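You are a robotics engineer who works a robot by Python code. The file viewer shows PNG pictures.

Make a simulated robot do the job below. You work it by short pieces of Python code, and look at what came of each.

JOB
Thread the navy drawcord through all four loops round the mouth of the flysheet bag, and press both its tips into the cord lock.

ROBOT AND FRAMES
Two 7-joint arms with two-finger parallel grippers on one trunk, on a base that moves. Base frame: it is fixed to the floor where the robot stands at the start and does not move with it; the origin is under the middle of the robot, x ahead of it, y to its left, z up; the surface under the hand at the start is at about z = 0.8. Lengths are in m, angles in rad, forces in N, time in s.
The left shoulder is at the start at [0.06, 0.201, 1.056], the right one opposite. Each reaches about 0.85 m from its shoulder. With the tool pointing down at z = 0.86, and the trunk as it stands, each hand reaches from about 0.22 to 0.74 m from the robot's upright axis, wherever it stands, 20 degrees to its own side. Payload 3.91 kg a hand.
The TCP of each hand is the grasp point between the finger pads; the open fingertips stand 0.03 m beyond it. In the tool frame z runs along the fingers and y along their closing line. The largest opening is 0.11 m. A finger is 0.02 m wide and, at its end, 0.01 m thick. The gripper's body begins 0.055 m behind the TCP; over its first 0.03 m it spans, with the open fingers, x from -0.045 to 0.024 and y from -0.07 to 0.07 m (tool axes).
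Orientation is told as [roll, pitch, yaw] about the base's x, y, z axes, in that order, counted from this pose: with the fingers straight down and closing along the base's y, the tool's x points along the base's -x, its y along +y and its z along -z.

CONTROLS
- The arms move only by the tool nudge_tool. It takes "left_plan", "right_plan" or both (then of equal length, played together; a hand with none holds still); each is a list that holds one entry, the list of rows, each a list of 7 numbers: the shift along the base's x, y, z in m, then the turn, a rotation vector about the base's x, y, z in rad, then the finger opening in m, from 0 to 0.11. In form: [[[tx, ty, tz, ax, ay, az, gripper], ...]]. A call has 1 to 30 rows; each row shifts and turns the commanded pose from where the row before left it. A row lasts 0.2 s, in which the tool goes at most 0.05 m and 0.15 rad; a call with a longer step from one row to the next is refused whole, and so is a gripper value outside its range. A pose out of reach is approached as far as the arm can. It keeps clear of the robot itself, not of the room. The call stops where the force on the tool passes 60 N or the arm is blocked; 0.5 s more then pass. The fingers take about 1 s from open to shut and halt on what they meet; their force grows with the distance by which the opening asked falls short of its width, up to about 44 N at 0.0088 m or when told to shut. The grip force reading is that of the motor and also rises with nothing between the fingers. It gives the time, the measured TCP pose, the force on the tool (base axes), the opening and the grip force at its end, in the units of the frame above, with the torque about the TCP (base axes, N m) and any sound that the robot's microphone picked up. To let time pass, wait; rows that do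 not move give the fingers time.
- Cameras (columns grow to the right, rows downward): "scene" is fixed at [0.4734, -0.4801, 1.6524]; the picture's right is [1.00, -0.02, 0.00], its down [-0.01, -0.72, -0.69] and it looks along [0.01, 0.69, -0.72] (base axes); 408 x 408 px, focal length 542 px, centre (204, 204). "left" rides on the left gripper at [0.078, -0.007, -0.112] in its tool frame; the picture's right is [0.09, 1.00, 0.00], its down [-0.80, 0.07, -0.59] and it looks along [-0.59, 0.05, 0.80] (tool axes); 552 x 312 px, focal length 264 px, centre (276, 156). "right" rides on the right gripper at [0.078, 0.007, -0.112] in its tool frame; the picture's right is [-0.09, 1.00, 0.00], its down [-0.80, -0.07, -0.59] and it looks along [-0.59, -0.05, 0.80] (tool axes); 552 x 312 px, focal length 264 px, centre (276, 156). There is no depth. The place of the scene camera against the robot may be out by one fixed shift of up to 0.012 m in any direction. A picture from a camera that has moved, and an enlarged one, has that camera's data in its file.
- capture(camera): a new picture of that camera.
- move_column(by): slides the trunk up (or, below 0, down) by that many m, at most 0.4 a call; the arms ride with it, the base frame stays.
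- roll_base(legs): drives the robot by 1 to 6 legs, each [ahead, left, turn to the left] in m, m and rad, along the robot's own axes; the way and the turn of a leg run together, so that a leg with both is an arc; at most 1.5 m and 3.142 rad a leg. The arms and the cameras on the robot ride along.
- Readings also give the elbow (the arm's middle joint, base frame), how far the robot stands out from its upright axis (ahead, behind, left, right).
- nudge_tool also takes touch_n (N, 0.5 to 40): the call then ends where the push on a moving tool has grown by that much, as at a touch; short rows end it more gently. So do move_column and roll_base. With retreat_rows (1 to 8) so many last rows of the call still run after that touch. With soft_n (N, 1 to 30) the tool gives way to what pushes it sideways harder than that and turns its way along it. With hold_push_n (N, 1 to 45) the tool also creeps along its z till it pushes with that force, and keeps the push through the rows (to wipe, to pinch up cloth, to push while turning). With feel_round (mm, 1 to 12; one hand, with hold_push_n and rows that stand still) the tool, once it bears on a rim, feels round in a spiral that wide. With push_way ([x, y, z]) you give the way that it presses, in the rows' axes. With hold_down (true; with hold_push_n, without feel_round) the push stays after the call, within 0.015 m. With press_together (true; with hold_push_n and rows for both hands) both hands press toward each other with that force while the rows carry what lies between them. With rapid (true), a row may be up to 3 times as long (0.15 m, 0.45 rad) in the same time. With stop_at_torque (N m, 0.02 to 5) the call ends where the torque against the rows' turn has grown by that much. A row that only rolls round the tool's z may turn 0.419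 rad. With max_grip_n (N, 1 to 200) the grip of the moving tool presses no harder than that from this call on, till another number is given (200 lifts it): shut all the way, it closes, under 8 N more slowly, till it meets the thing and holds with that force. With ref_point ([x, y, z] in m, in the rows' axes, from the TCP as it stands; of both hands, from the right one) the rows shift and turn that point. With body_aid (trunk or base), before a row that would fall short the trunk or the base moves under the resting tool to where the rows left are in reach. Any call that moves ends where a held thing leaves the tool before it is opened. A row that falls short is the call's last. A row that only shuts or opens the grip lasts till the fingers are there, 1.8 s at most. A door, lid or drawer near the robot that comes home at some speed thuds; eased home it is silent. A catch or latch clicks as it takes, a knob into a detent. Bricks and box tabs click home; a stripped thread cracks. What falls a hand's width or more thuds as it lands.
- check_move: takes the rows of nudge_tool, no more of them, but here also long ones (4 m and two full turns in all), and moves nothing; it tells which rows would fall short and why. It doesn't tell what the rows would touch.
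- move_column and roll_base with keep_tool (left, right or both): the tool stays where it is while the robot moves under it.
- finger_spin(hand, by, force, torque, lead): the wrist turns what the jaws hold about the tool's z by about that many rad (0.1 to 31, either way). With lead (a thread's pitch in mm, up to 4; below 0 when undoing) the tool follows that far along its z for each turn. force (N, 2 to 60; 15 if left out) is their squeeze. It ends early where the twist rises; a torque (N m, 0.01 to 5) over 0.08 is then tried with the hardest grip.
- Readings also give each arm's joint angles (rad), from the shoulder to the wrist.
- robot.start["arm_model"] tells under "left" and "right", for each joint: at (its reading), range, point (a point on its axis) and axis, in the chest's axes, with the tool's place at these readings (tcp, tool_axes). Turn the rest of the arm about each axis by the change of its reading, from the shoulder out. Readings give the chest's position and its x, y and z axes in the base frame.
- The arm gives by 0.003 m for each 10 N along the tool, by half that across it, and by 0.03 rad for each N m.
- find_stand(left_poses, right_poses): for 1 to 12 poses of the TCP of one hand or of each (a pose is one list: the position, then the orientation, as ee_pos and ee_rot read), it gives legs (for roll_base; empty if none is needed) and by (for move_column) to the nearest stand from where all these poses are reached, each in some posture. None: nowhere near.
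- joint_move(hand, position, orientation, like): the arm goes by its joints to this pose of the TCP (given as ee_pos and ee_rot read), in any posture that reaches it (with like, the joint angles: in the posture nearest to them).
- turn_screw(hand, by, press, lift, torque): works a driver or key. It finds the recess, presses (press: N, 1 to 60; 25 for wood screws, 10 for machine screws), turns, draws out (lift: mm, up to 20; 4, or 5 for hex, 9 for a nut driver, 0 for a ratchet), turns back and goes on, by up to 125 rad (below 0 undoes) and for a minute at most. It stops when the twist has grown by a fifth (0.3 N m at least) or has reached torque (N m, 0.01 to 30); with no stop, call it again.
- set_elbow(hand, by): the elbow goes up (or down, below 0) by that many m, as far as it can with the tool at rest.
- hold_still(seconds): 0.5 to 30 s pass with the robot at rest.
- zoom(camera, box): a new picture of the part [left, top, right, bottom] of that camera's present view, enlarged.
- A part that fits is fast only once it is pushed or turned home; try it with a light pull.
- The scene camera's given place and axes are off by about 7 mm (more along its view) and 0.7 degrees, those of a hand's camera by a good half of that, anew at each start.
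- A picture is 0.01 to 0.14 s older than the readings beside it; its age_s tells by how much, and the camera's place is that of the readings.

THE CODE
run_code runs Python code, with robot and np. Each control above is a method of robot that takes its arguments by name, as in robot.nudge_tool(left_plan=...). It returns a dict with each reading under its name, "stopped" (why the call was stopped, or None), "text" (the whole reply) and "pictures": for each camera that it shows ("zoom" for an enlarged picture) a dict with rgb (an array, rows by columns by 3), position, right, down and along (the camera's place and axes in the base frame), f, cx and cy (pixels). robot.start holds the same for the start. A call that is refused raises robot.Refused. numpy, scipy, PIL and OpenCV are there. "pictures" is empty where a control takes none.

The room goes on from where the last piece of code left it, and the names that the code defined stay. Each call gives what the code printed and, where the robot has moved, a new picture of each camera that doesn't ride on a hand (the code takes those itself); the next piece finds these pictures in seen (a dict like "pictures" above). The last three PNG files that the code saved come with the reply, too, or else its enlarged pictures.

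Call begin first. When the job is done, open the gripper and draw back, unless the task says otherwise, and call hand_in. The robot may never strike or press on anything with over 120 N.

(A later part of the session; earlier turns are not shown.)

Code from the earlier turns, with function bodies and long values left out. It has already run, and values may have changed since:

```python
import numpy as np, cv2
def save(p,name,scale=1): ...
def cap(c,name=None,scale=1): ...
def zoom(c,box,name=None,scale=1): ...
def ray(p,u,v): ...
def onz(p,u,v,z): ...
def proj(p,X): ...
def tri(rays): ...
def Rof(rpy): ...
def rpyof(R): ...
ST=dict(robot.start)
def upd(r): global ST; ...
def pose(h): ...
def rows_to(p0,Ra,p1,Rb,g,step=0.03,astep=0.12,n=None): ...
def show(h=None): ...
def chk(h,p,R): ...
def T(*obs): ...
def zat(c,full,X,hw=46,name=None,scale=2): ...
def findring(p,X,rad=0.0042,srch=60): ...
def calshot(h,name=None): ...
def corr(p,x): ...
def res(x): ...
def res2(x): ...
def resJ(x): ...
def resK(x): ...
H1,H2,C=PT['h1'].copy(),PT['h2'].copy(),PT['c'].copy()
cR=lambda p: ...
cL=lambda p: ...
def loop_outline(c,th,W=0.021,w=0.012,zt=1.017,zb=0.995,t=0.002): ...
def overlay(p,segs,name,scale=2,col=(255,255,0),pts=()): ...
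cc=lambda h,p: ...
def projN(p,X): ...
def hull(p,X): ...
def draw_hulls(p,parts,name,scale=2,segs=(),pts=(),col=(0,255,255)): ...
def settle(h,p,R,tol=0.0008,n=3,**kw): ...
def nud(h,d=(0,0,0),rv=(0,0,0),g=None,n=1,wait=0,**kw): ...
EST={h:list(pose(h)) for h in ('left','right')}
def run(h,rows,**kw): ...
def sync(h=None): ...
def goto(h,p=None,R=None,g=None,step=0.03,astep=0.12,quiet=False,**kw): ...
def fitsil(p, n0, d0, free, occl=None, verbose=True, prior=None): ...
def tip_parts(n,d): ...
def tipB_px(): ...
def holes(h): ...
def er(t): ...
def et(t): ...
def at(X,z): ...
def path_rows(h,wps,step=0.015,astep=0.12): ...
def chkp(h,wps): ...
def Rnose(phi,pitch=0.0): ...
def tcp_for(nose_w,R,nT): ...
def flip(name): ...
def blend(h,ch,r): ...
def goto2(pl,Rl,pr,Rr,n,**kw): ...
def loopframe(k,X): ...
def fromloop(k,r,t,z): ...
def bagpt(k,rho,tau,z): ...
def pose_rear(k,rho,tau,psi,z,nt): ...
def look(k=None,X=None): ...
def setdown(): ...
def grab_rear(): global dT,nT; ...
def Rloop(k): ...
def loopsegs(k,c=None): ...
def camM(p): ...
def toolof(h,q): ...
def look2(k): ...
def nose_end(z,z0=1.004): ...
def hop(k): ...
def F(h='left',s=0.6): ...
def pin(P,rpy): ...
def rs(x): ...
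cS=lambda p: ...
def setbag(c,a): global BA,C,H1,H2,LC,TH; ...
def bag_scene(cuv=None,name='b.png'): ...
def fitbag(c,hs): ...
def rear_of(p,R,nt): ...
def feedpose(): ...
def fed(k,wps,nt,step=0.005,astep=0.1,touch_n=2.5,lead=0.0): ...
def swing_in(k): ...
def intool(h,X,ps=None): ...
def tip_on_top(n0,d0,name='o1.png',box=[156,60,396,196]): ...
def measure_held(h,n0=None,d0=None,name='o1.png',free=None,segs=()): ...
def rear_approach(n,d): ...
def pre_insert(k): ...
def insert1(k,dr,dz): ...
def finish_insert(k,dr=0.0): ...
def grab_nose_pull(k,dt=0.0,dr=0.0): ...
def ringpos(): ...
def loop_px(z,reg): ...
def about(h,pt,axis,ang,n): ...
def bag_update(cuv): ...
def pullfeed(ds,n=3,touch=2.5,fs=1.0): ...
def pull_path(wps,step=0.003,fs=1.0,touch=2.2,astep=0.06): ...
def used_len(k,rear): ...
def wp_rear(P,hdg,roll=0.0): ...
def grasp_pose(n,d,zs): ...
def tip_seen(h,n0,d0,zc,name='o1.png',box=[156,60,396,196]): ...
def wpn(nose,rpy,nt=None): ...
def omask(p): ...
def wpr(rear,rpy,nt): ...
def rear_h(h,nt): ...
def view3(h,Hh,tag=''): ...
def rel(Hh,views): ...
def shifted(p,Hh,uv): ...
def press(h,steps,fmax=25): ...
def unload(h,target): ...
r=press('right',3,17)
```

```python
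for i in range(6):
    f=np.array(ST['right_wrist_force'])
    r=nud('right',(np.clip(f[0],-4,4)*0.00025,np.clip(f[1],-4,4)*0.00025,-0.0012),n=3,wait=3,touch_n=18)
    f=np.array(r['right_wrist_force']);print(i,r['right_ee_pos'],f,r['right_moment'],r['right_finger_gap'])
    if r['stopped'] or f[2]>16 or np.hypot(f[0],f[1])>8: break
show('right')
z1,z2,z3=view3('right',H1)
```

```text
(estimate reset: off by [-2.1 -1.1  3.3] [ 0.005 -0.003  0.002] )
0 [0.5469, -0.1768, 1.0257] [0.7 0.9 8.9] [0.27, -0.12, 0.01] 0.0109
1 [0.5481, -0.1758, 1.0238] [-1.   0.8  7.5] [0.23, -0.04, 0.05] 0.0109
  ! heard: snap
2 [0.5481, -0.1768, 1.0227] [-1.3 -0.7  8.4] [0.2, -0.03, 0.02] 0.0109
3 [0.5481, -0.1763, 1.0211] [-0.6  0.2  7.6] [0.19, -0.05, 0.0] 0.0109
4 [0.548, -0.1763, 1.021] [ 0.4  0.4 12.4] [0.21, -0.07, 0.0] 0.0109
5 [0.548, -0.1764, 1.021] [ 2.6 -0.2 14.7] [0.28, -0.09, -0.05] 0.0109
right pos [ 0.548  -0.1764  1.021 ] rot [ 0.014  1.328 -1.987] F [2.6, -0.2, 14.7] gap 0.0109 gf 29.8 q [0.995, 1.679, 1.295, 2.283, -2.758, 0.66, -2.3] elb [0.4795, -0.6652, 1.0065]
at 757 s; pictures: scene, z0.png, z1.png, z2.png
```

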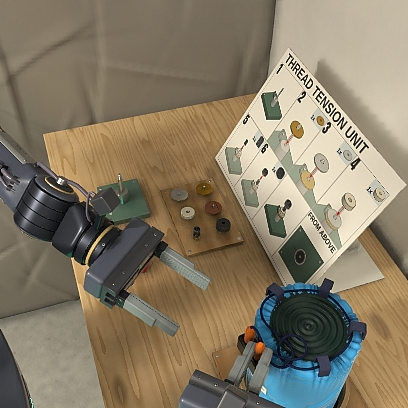

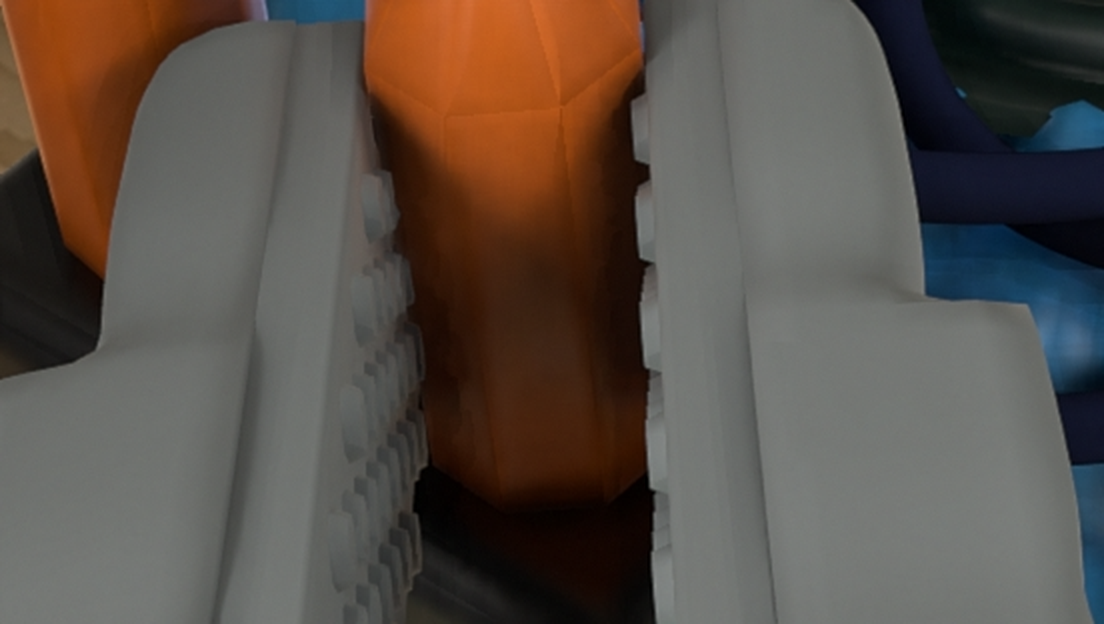

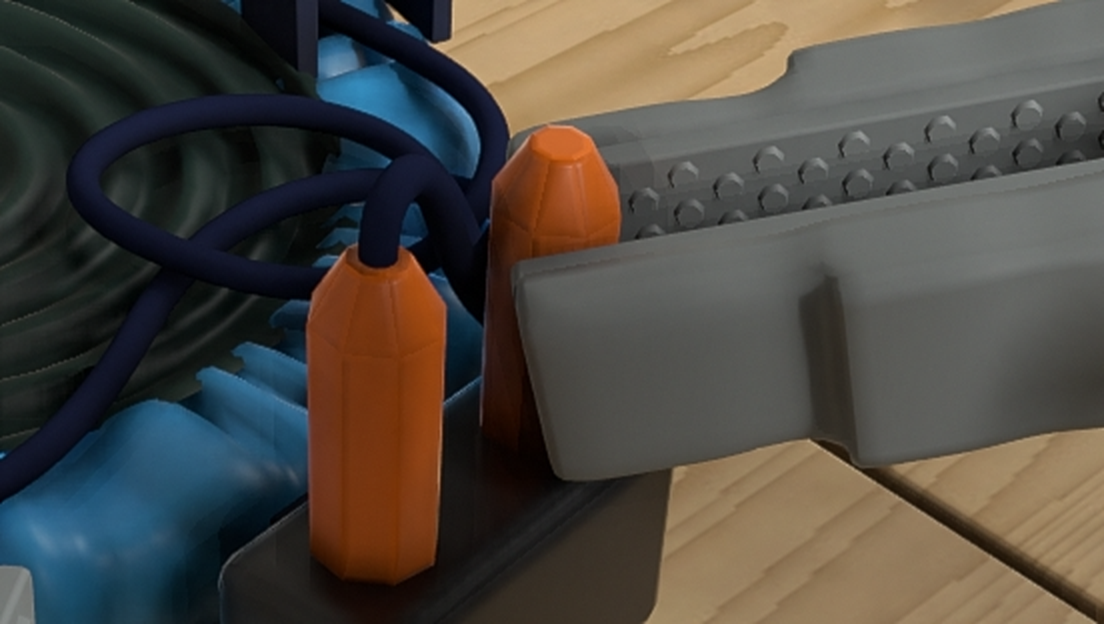

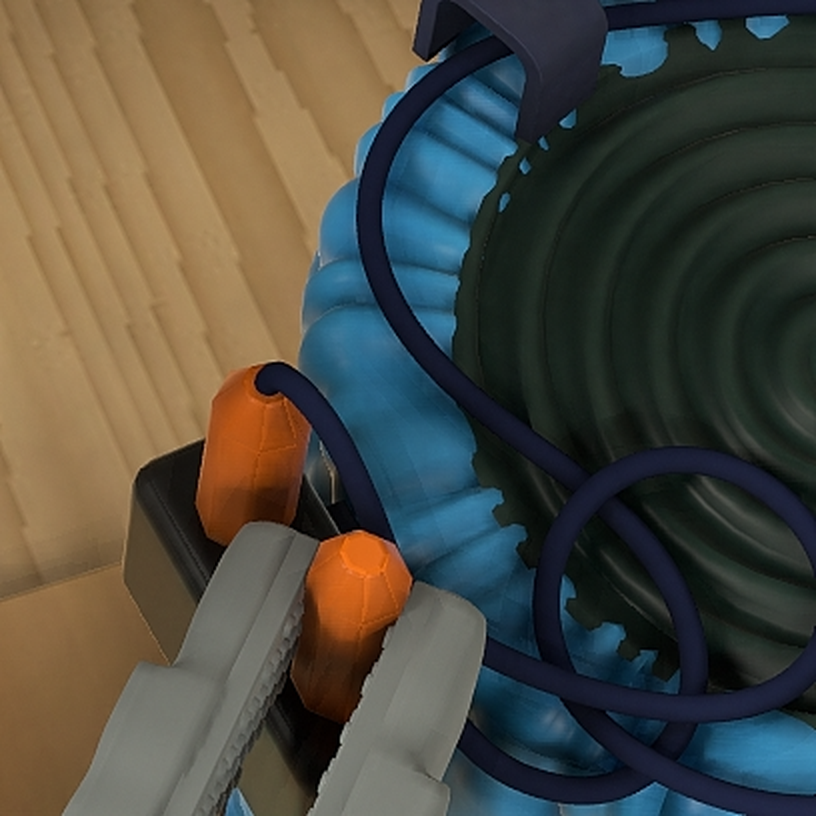

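```python
unload('right',-3.0)
show('right')
z1,z2,z3=view3('right',H1)
unload('right',0.5)
show('right')
```

```text
F [ 0.4  0.7 14.7] [0.548, -0.1764, 1.021]
 F [-1.   0.5  9.3] [0.5481, -0.1763, 1.0211]
 F [0.8 1.6 5.3] [0.5481, -0.1762, 1.0212]
 F [-2.2  1.  -1. ] [0.5484, -0.1761, 1.0215]
 F [ 0.2  1.4 -2.6] [0.5484, -0.1763, 1.0215]
right pos [ 0.5484 -0.1763  1.0215] rot [ 0.002  1.308 -2.003] F [0.2, 1.4, -2.6] gap 0.0109 gf 29.2 q [0.983, 1.662, 1.3, 2.286, -2.737, 0.675, -2.292] elb [0.4824, -0.6633, 1.0158]
 F [ 0.2  0.2 -2.2] [0.5484, -0.1763, 1.0215]
 F [ 0.3  0.7 -1.9] [0.5484, -0.1763, 1.0215]
 F [ 1.  -0.6  3.1] [0.5483, -0.1763, 1.0214]
 F [ 0.4 -1.9  2.5] [0.5483, -0.1763, 1.0214]
 F [ 0.2 -2.4 -1.8] [0.5484, -0.1762, 1.0215]
 F [ 1.4 -0.7 -2. ] [0.5483, -0.1762, 1.0215]
 F [0.1 0.4 2.8] [0.5483, -0.1763, 1.0214]
 F [-1.6  1.2 -0.5] [0.5485, -0.1763, 1.0215]
 F [-0.5  1.2 -1.8] [0.5484, -0.1763, 1.0215]
 F [ 0.2 -1.9  2.3] [0.5483, -0.1763, 1.0214]
right pos [ 0.5484 -0.1763  1.0215] rot [ 0.003  1.308 -2.001] F [-0.1, 1.7, 0.3] gap 0.0109 gf 29.6 q [0.983, 1.667, 1.306, 2.286, -2.733, 0.681, -2.299] elb [0.4861, -0.6613, 1.0098]
at 774 s; pictures: scene, z0.png, z1.png, z2.png
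```

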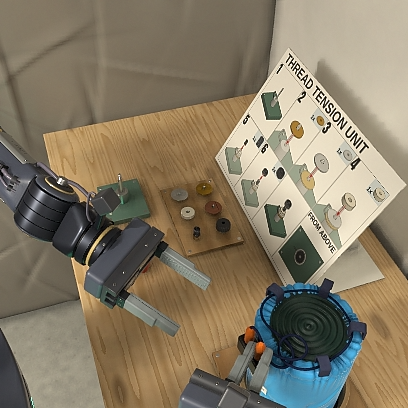

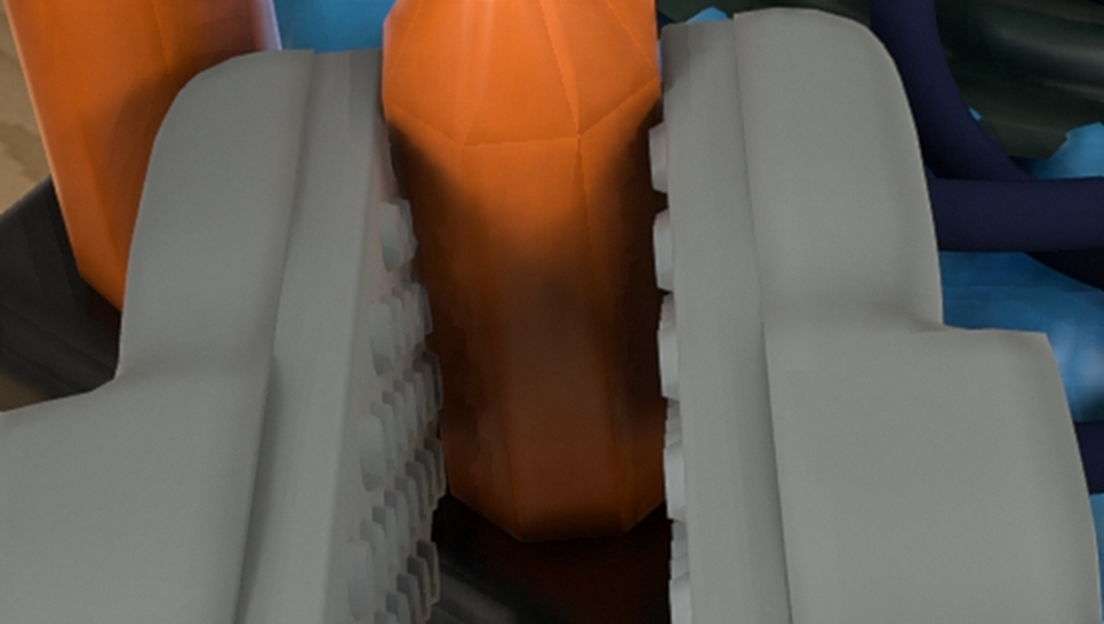

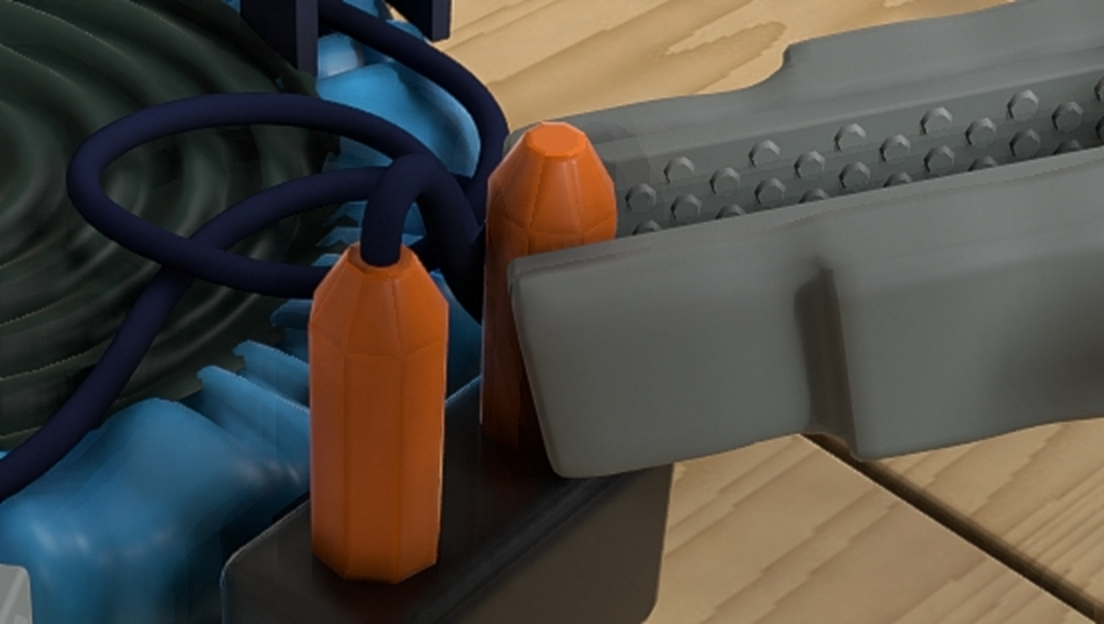

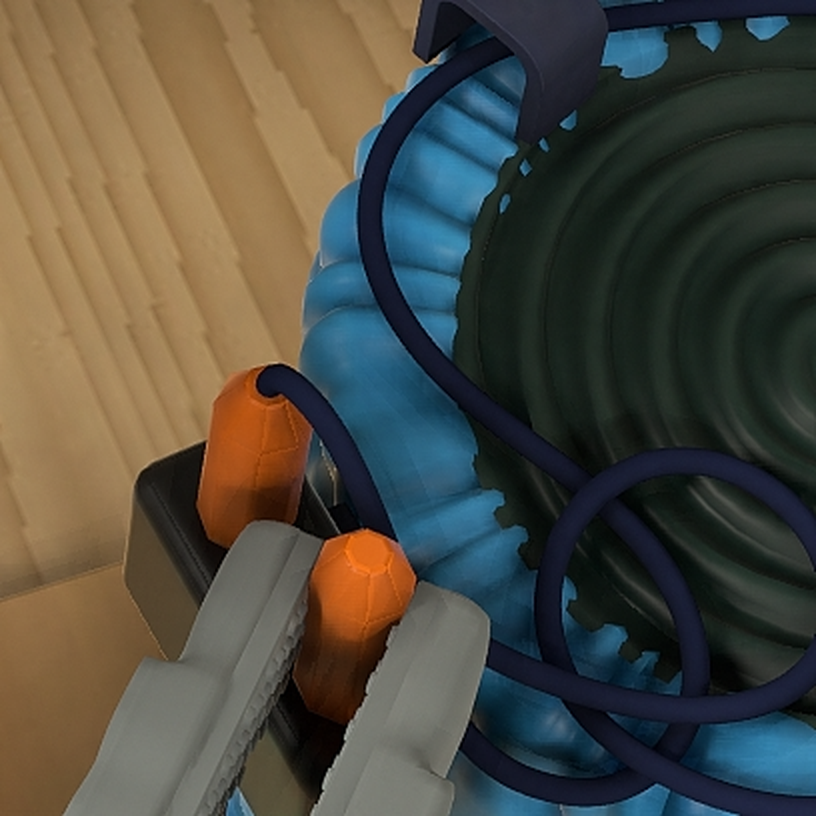

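```python
nud('right',g=0.018,wait=4)
show('right'); sync('right')
p,R=EST['right']
r=nud('right',-R[:,2]*0.03,n=10,touch_n=3)
show('right')
z1,z2,z3=view3('right',H1)
```

```text
right pos [ 0.5471 -0.1762  1.0224] rot [ 0.     1.31  -2.006] F [0.5, -0.4, 0.6] gap 0.018 gf 0.1 q [0.984, 1.665, 1.306, 2.288, -2.73, 0.681, -2.299] elb [0.4823, -0.6633, 1.0098]
right pos [ 0.5365 -0.2033  1.0302] rot [-0.002  1.31  -2.008] F [-0.1, 0.4, -0.5] gap 0.018 gf 0.1 q [1.063, 1.606, 1.318, 2.365, -2.7, 0.661, -2.288] elb [0.4712, -0.6898, 1.0241]
at 778 s; pictures: scene, z0.png, z1.png, z2.png
```

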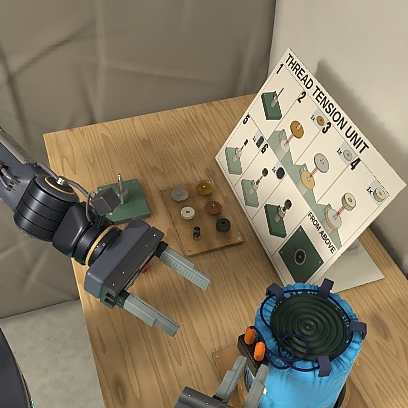

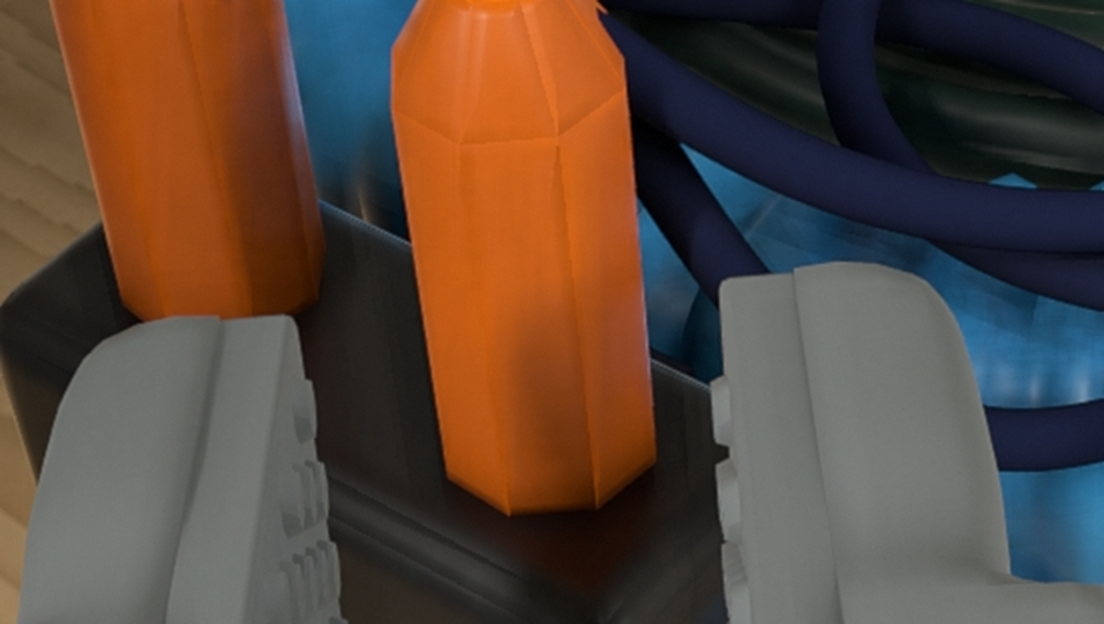

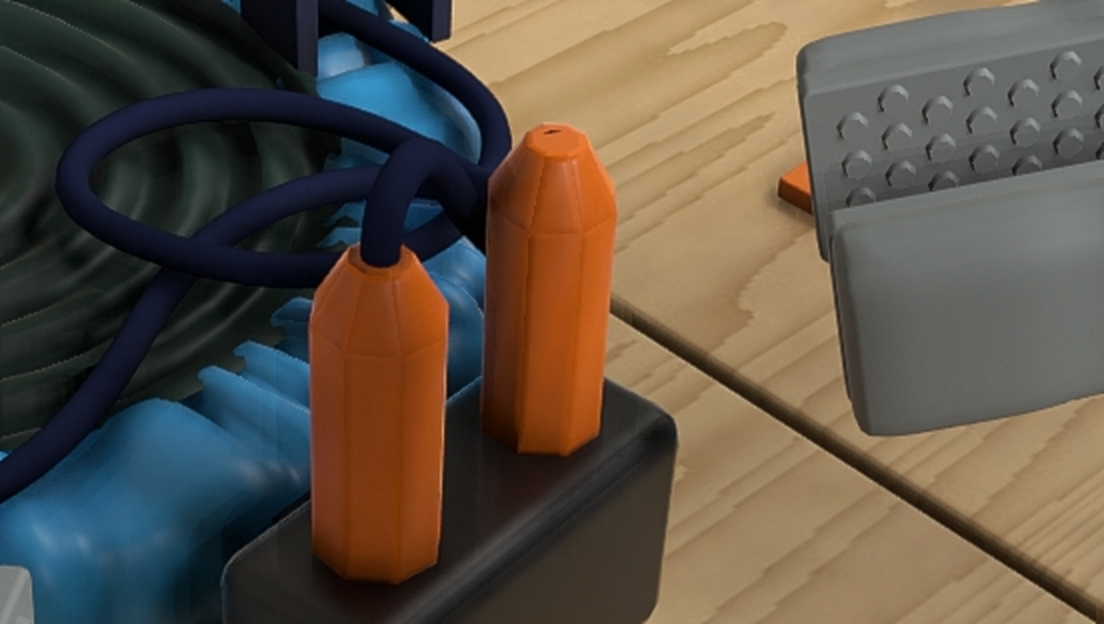

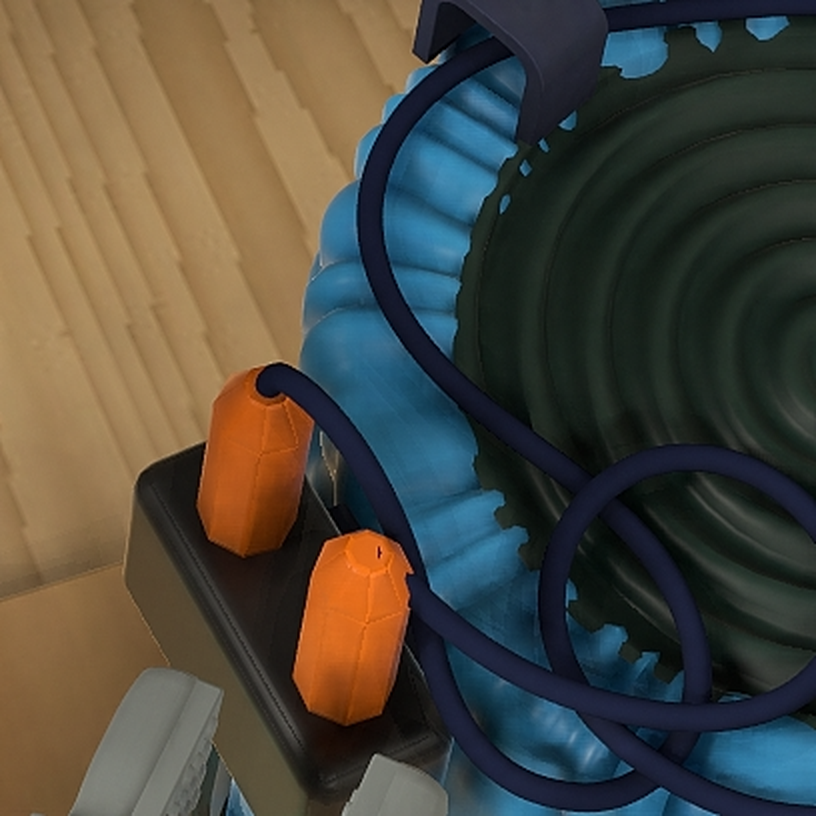

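```python
p,R=EST['right']
r=nud('right',-R[:,2]*0.06+np.array([0,0,0.02]),n=6,touch_n=4)
nud('right',(0,0,0.03),g=0.08,n=3,wait=2)
show('right'); show('left')
zoom('scene',[225,265,385,408],'a.png',2)
cap('left','b.png',2)
cap('right','c.png',2)
```

```text
right pos [ 0.512  -0.2557  1.0962] rot [ 0.006  1.308 -2.   ] F [0.3, 0.3, -0.2] gap 0.0795 gf 0.0 q [1.213, 1.321, 1.538, 2.513, -2.424, 0.593, -2.232] elb [0.4358, -0.7452, 1.114]
left pos [ 0.45   -0.0941  1.0572] rot [0.004 1.305 2.622] F [-0.1, 0.2, -1.0] gap 0.0695 gf 0.0 q [1.365, 1.37, 1.395, 2.529, -2.529, 0.459, -2.314] elb [0.0737, 0.2383, 1.0921]
at 783 s; pictures: scene, a.png, b.png, c.png
```

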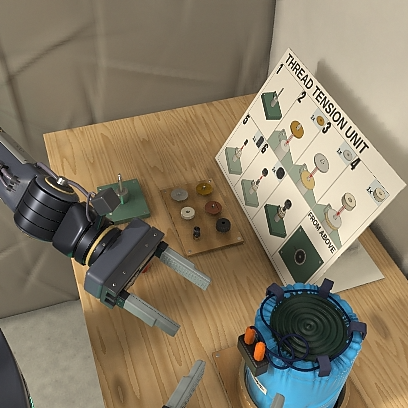

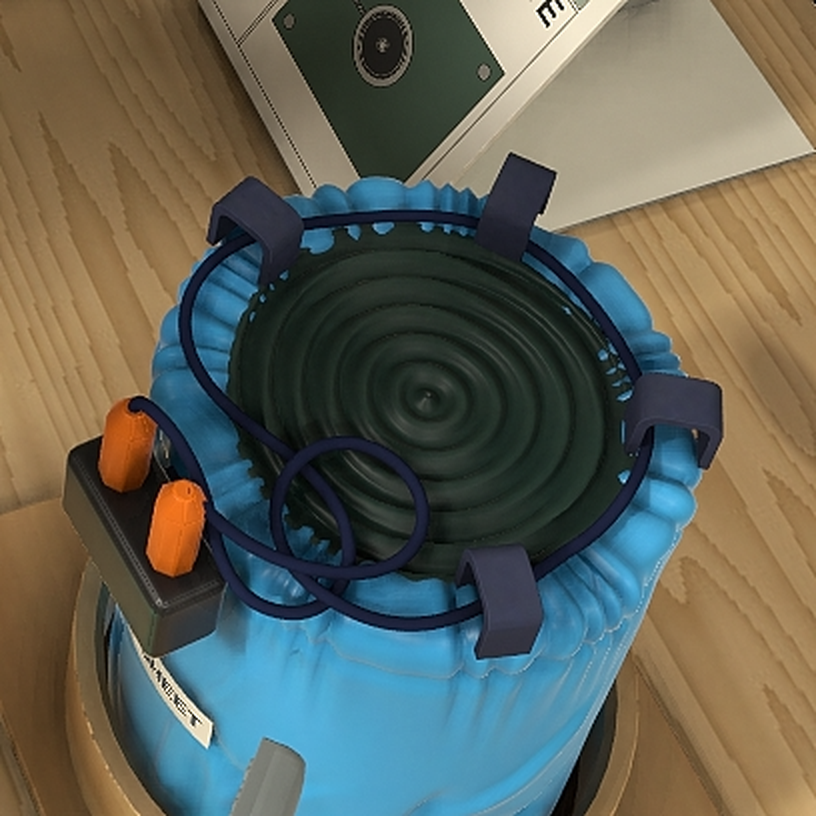

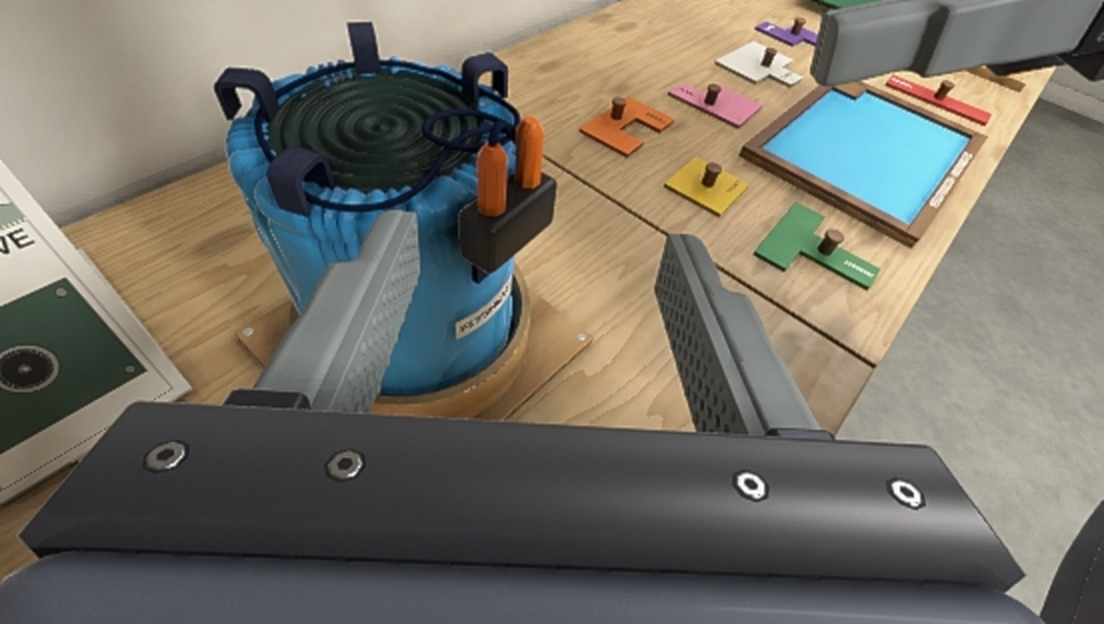

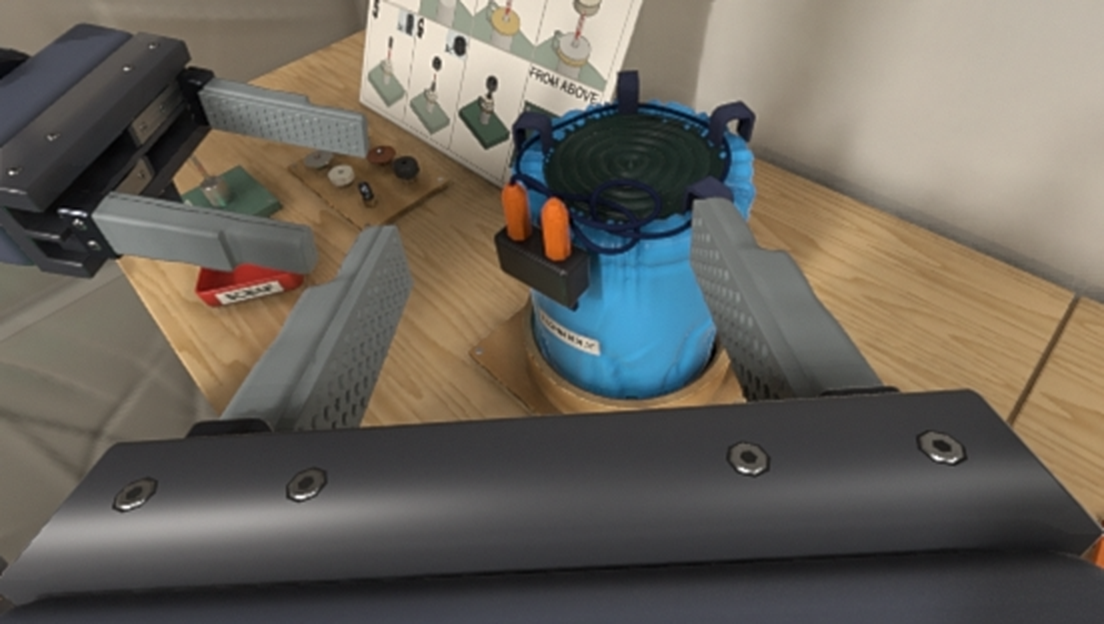

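```python
sync()
nud('left',(-0.02,0.01,0.05),n=4,touch_n=5)
nud('right',(-0.01,-0.02,0.02),n=3,touch_n=5)
upd(robot.hold_still(seconds=3))
show('left');show('right')
from PIL import Image
def tile(items,name):
    ims=[]
    for cam,box in items:
        r=robot.zoom(camera=cam,box=box)
        ims.append(Image.fromarray(np.uint8(r['pictures']['zoom']['rgb'])).resize((440,440),Image.LANCZOS))
    W=Image.new('RGB',(440*3,440*((len(ims)+2)//3)))
    for i,m in enumerate(ims): W.paste(m,(440*(i%3),440*(i//3)))
    W.save(name)
tile([('scene',[255,275,299,319]),('scene',[304,268,348,312]),('scene',[334,307,378,351]),('scene',[301,345,345,389]),('scene',[230,320,290,380])],'a.png')
zoom('left',[90,30,310,170],'b.png',2)
zoom('right',[220,20,420,160],'c.png',2)
```

```text
left pos [ 0.4302 -0.086   1.1062] rot [0.002 1.305 2.62 ] F [0.0, -0.2, 0.1] gap 0.0695 gf 0.1 q [1.457, 1.127, 1.602, 2.571, -2.325, 0.349, -2.236] elb [0.0407, 0.2353, 1.1733]
right pos [ 0.5008 -0.2766  1.1155] rot [ 0.007  1.306 -1.998] F [0.8, 0.2, 0.1] gap 0.0795 gf 0.1 q [1.314, 1.206, 1.63, 2.548, -2.306, 0.508, -2.231] elb [0.4066, -0.7662, 1.1529]
at 790 s; pictures: scene, a.png, b.png, c.png
```

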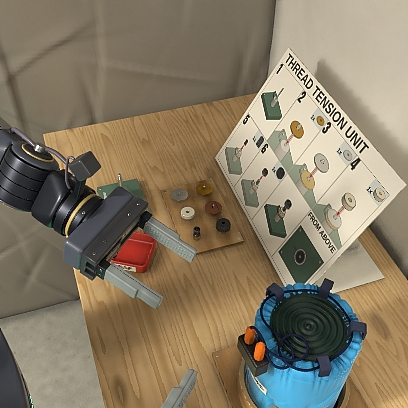

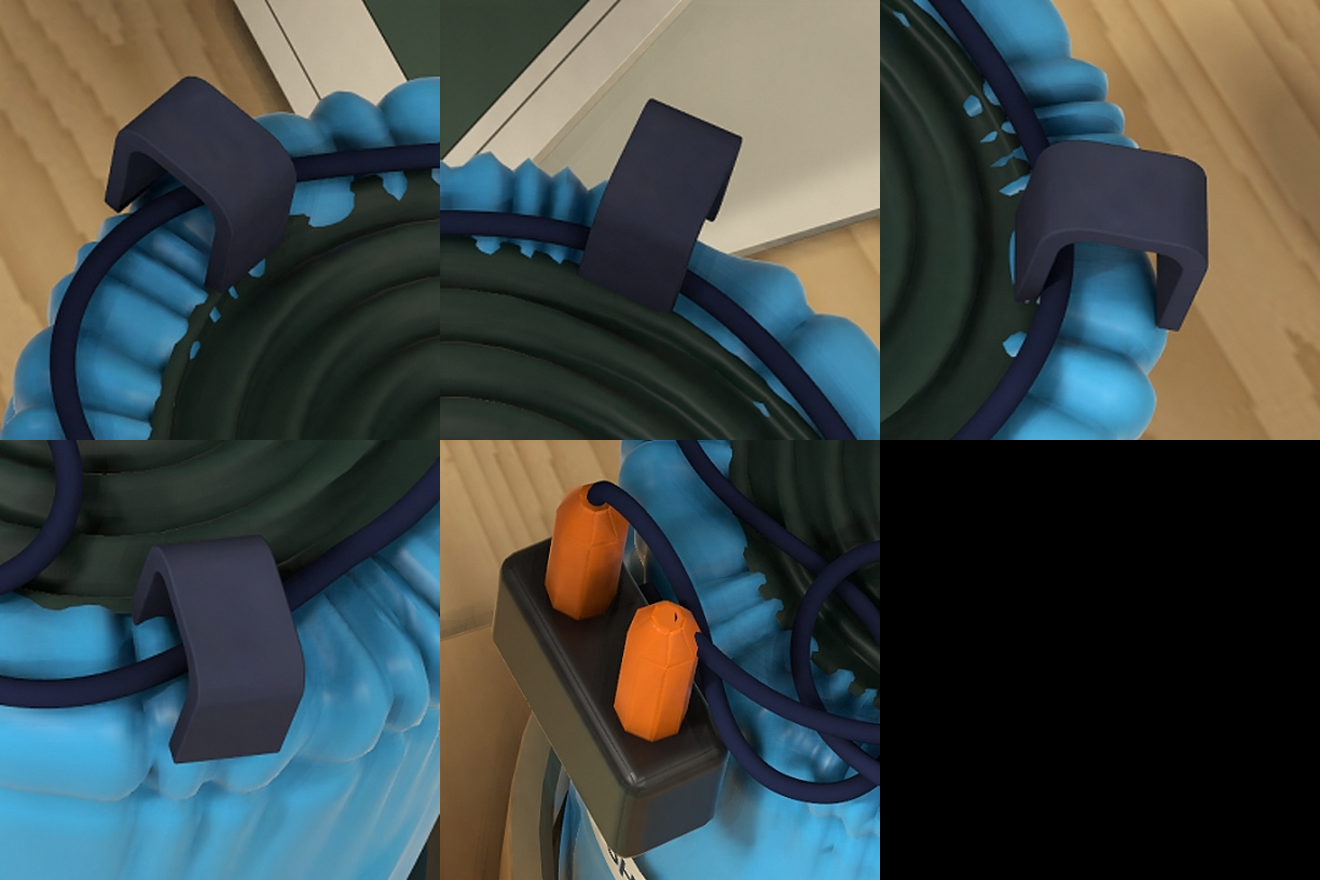

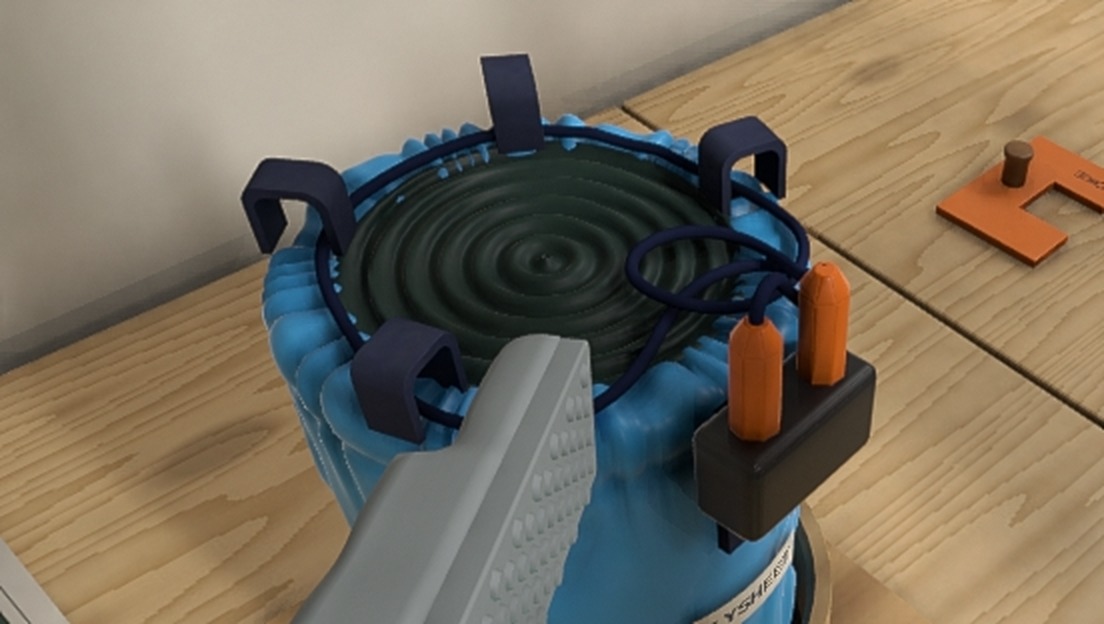

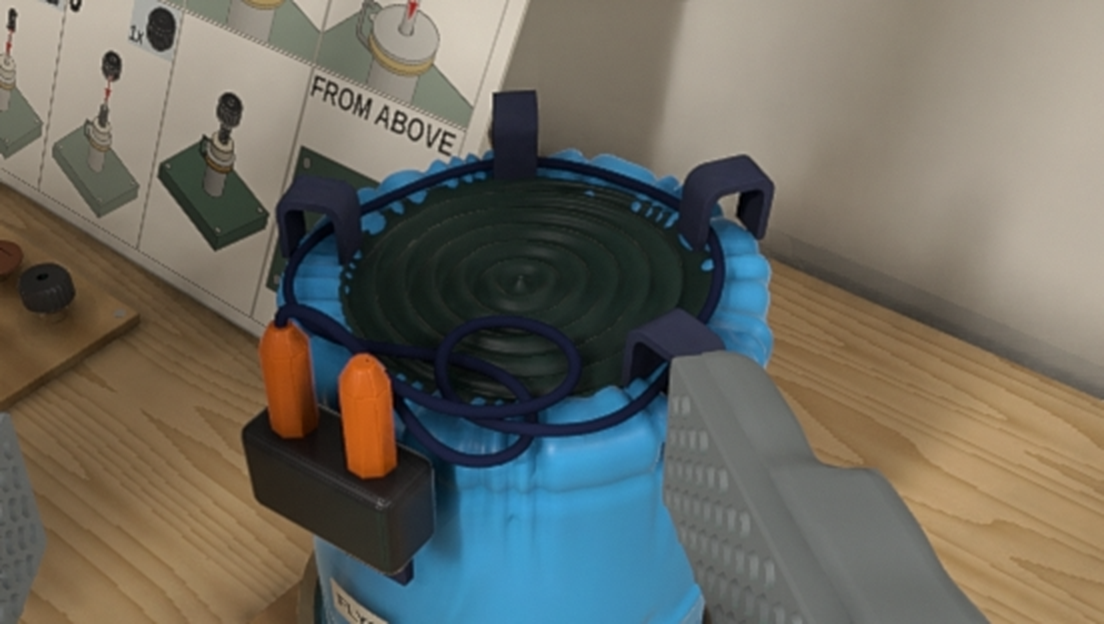

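```python
a=np.uint8(robot.start['pictures']['scene']['rgb']); b=np.uint8(robot.capture(camera='scene')['pictures']['scene']['rgb'])
Image.fromarray(np.hstack([a,b])).resize((1632,816),Image.LANCZOS).save('a.png')
```

```text
at 790 s; pictures: a.png
```

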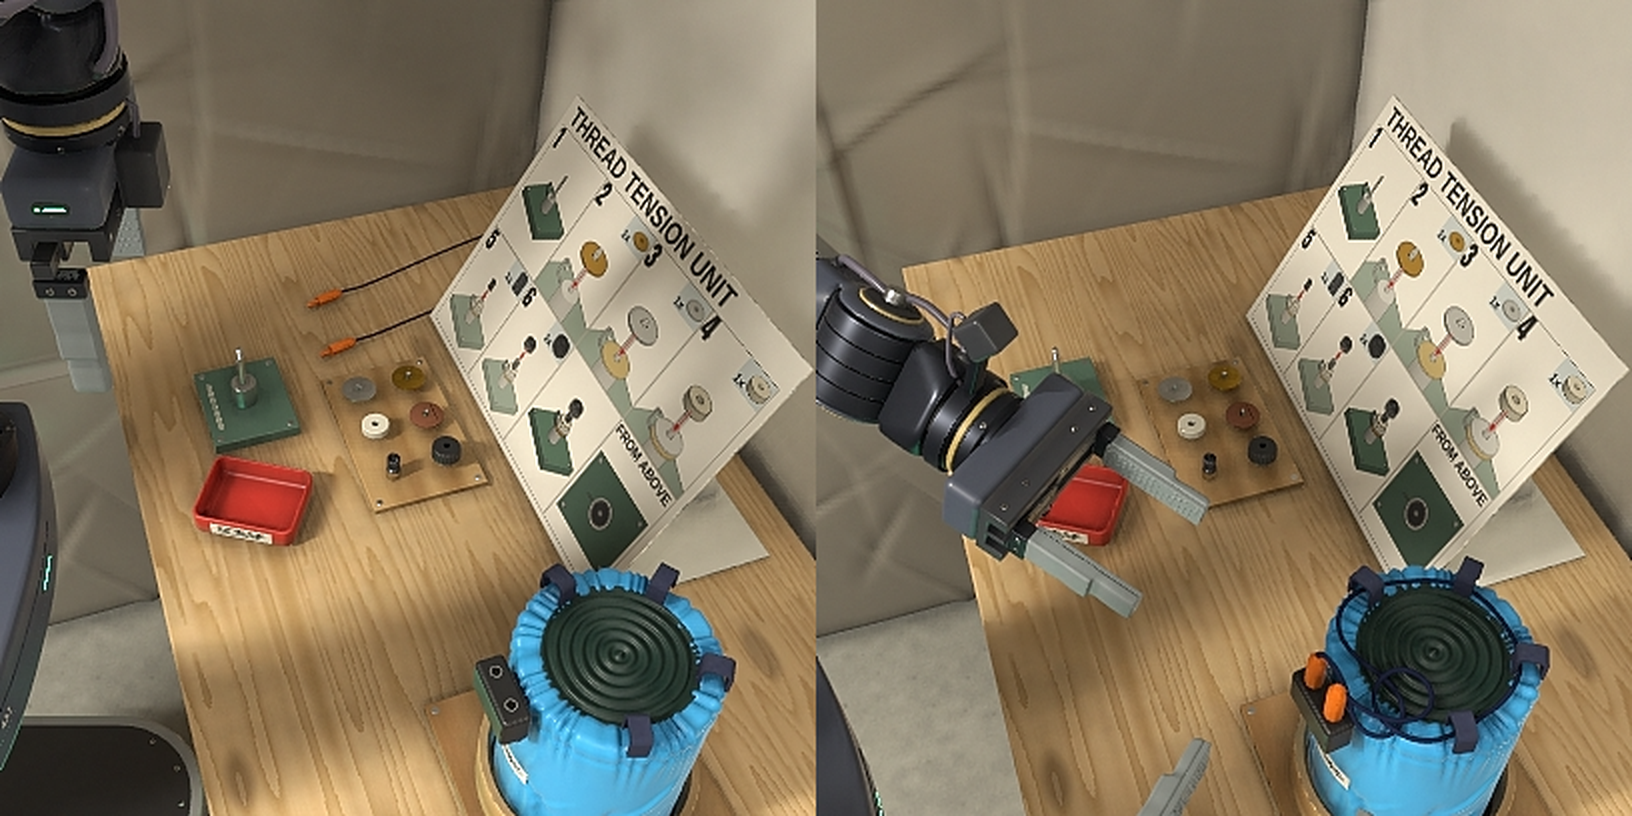

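Request:
hand_in()

```text
Handed in.
```

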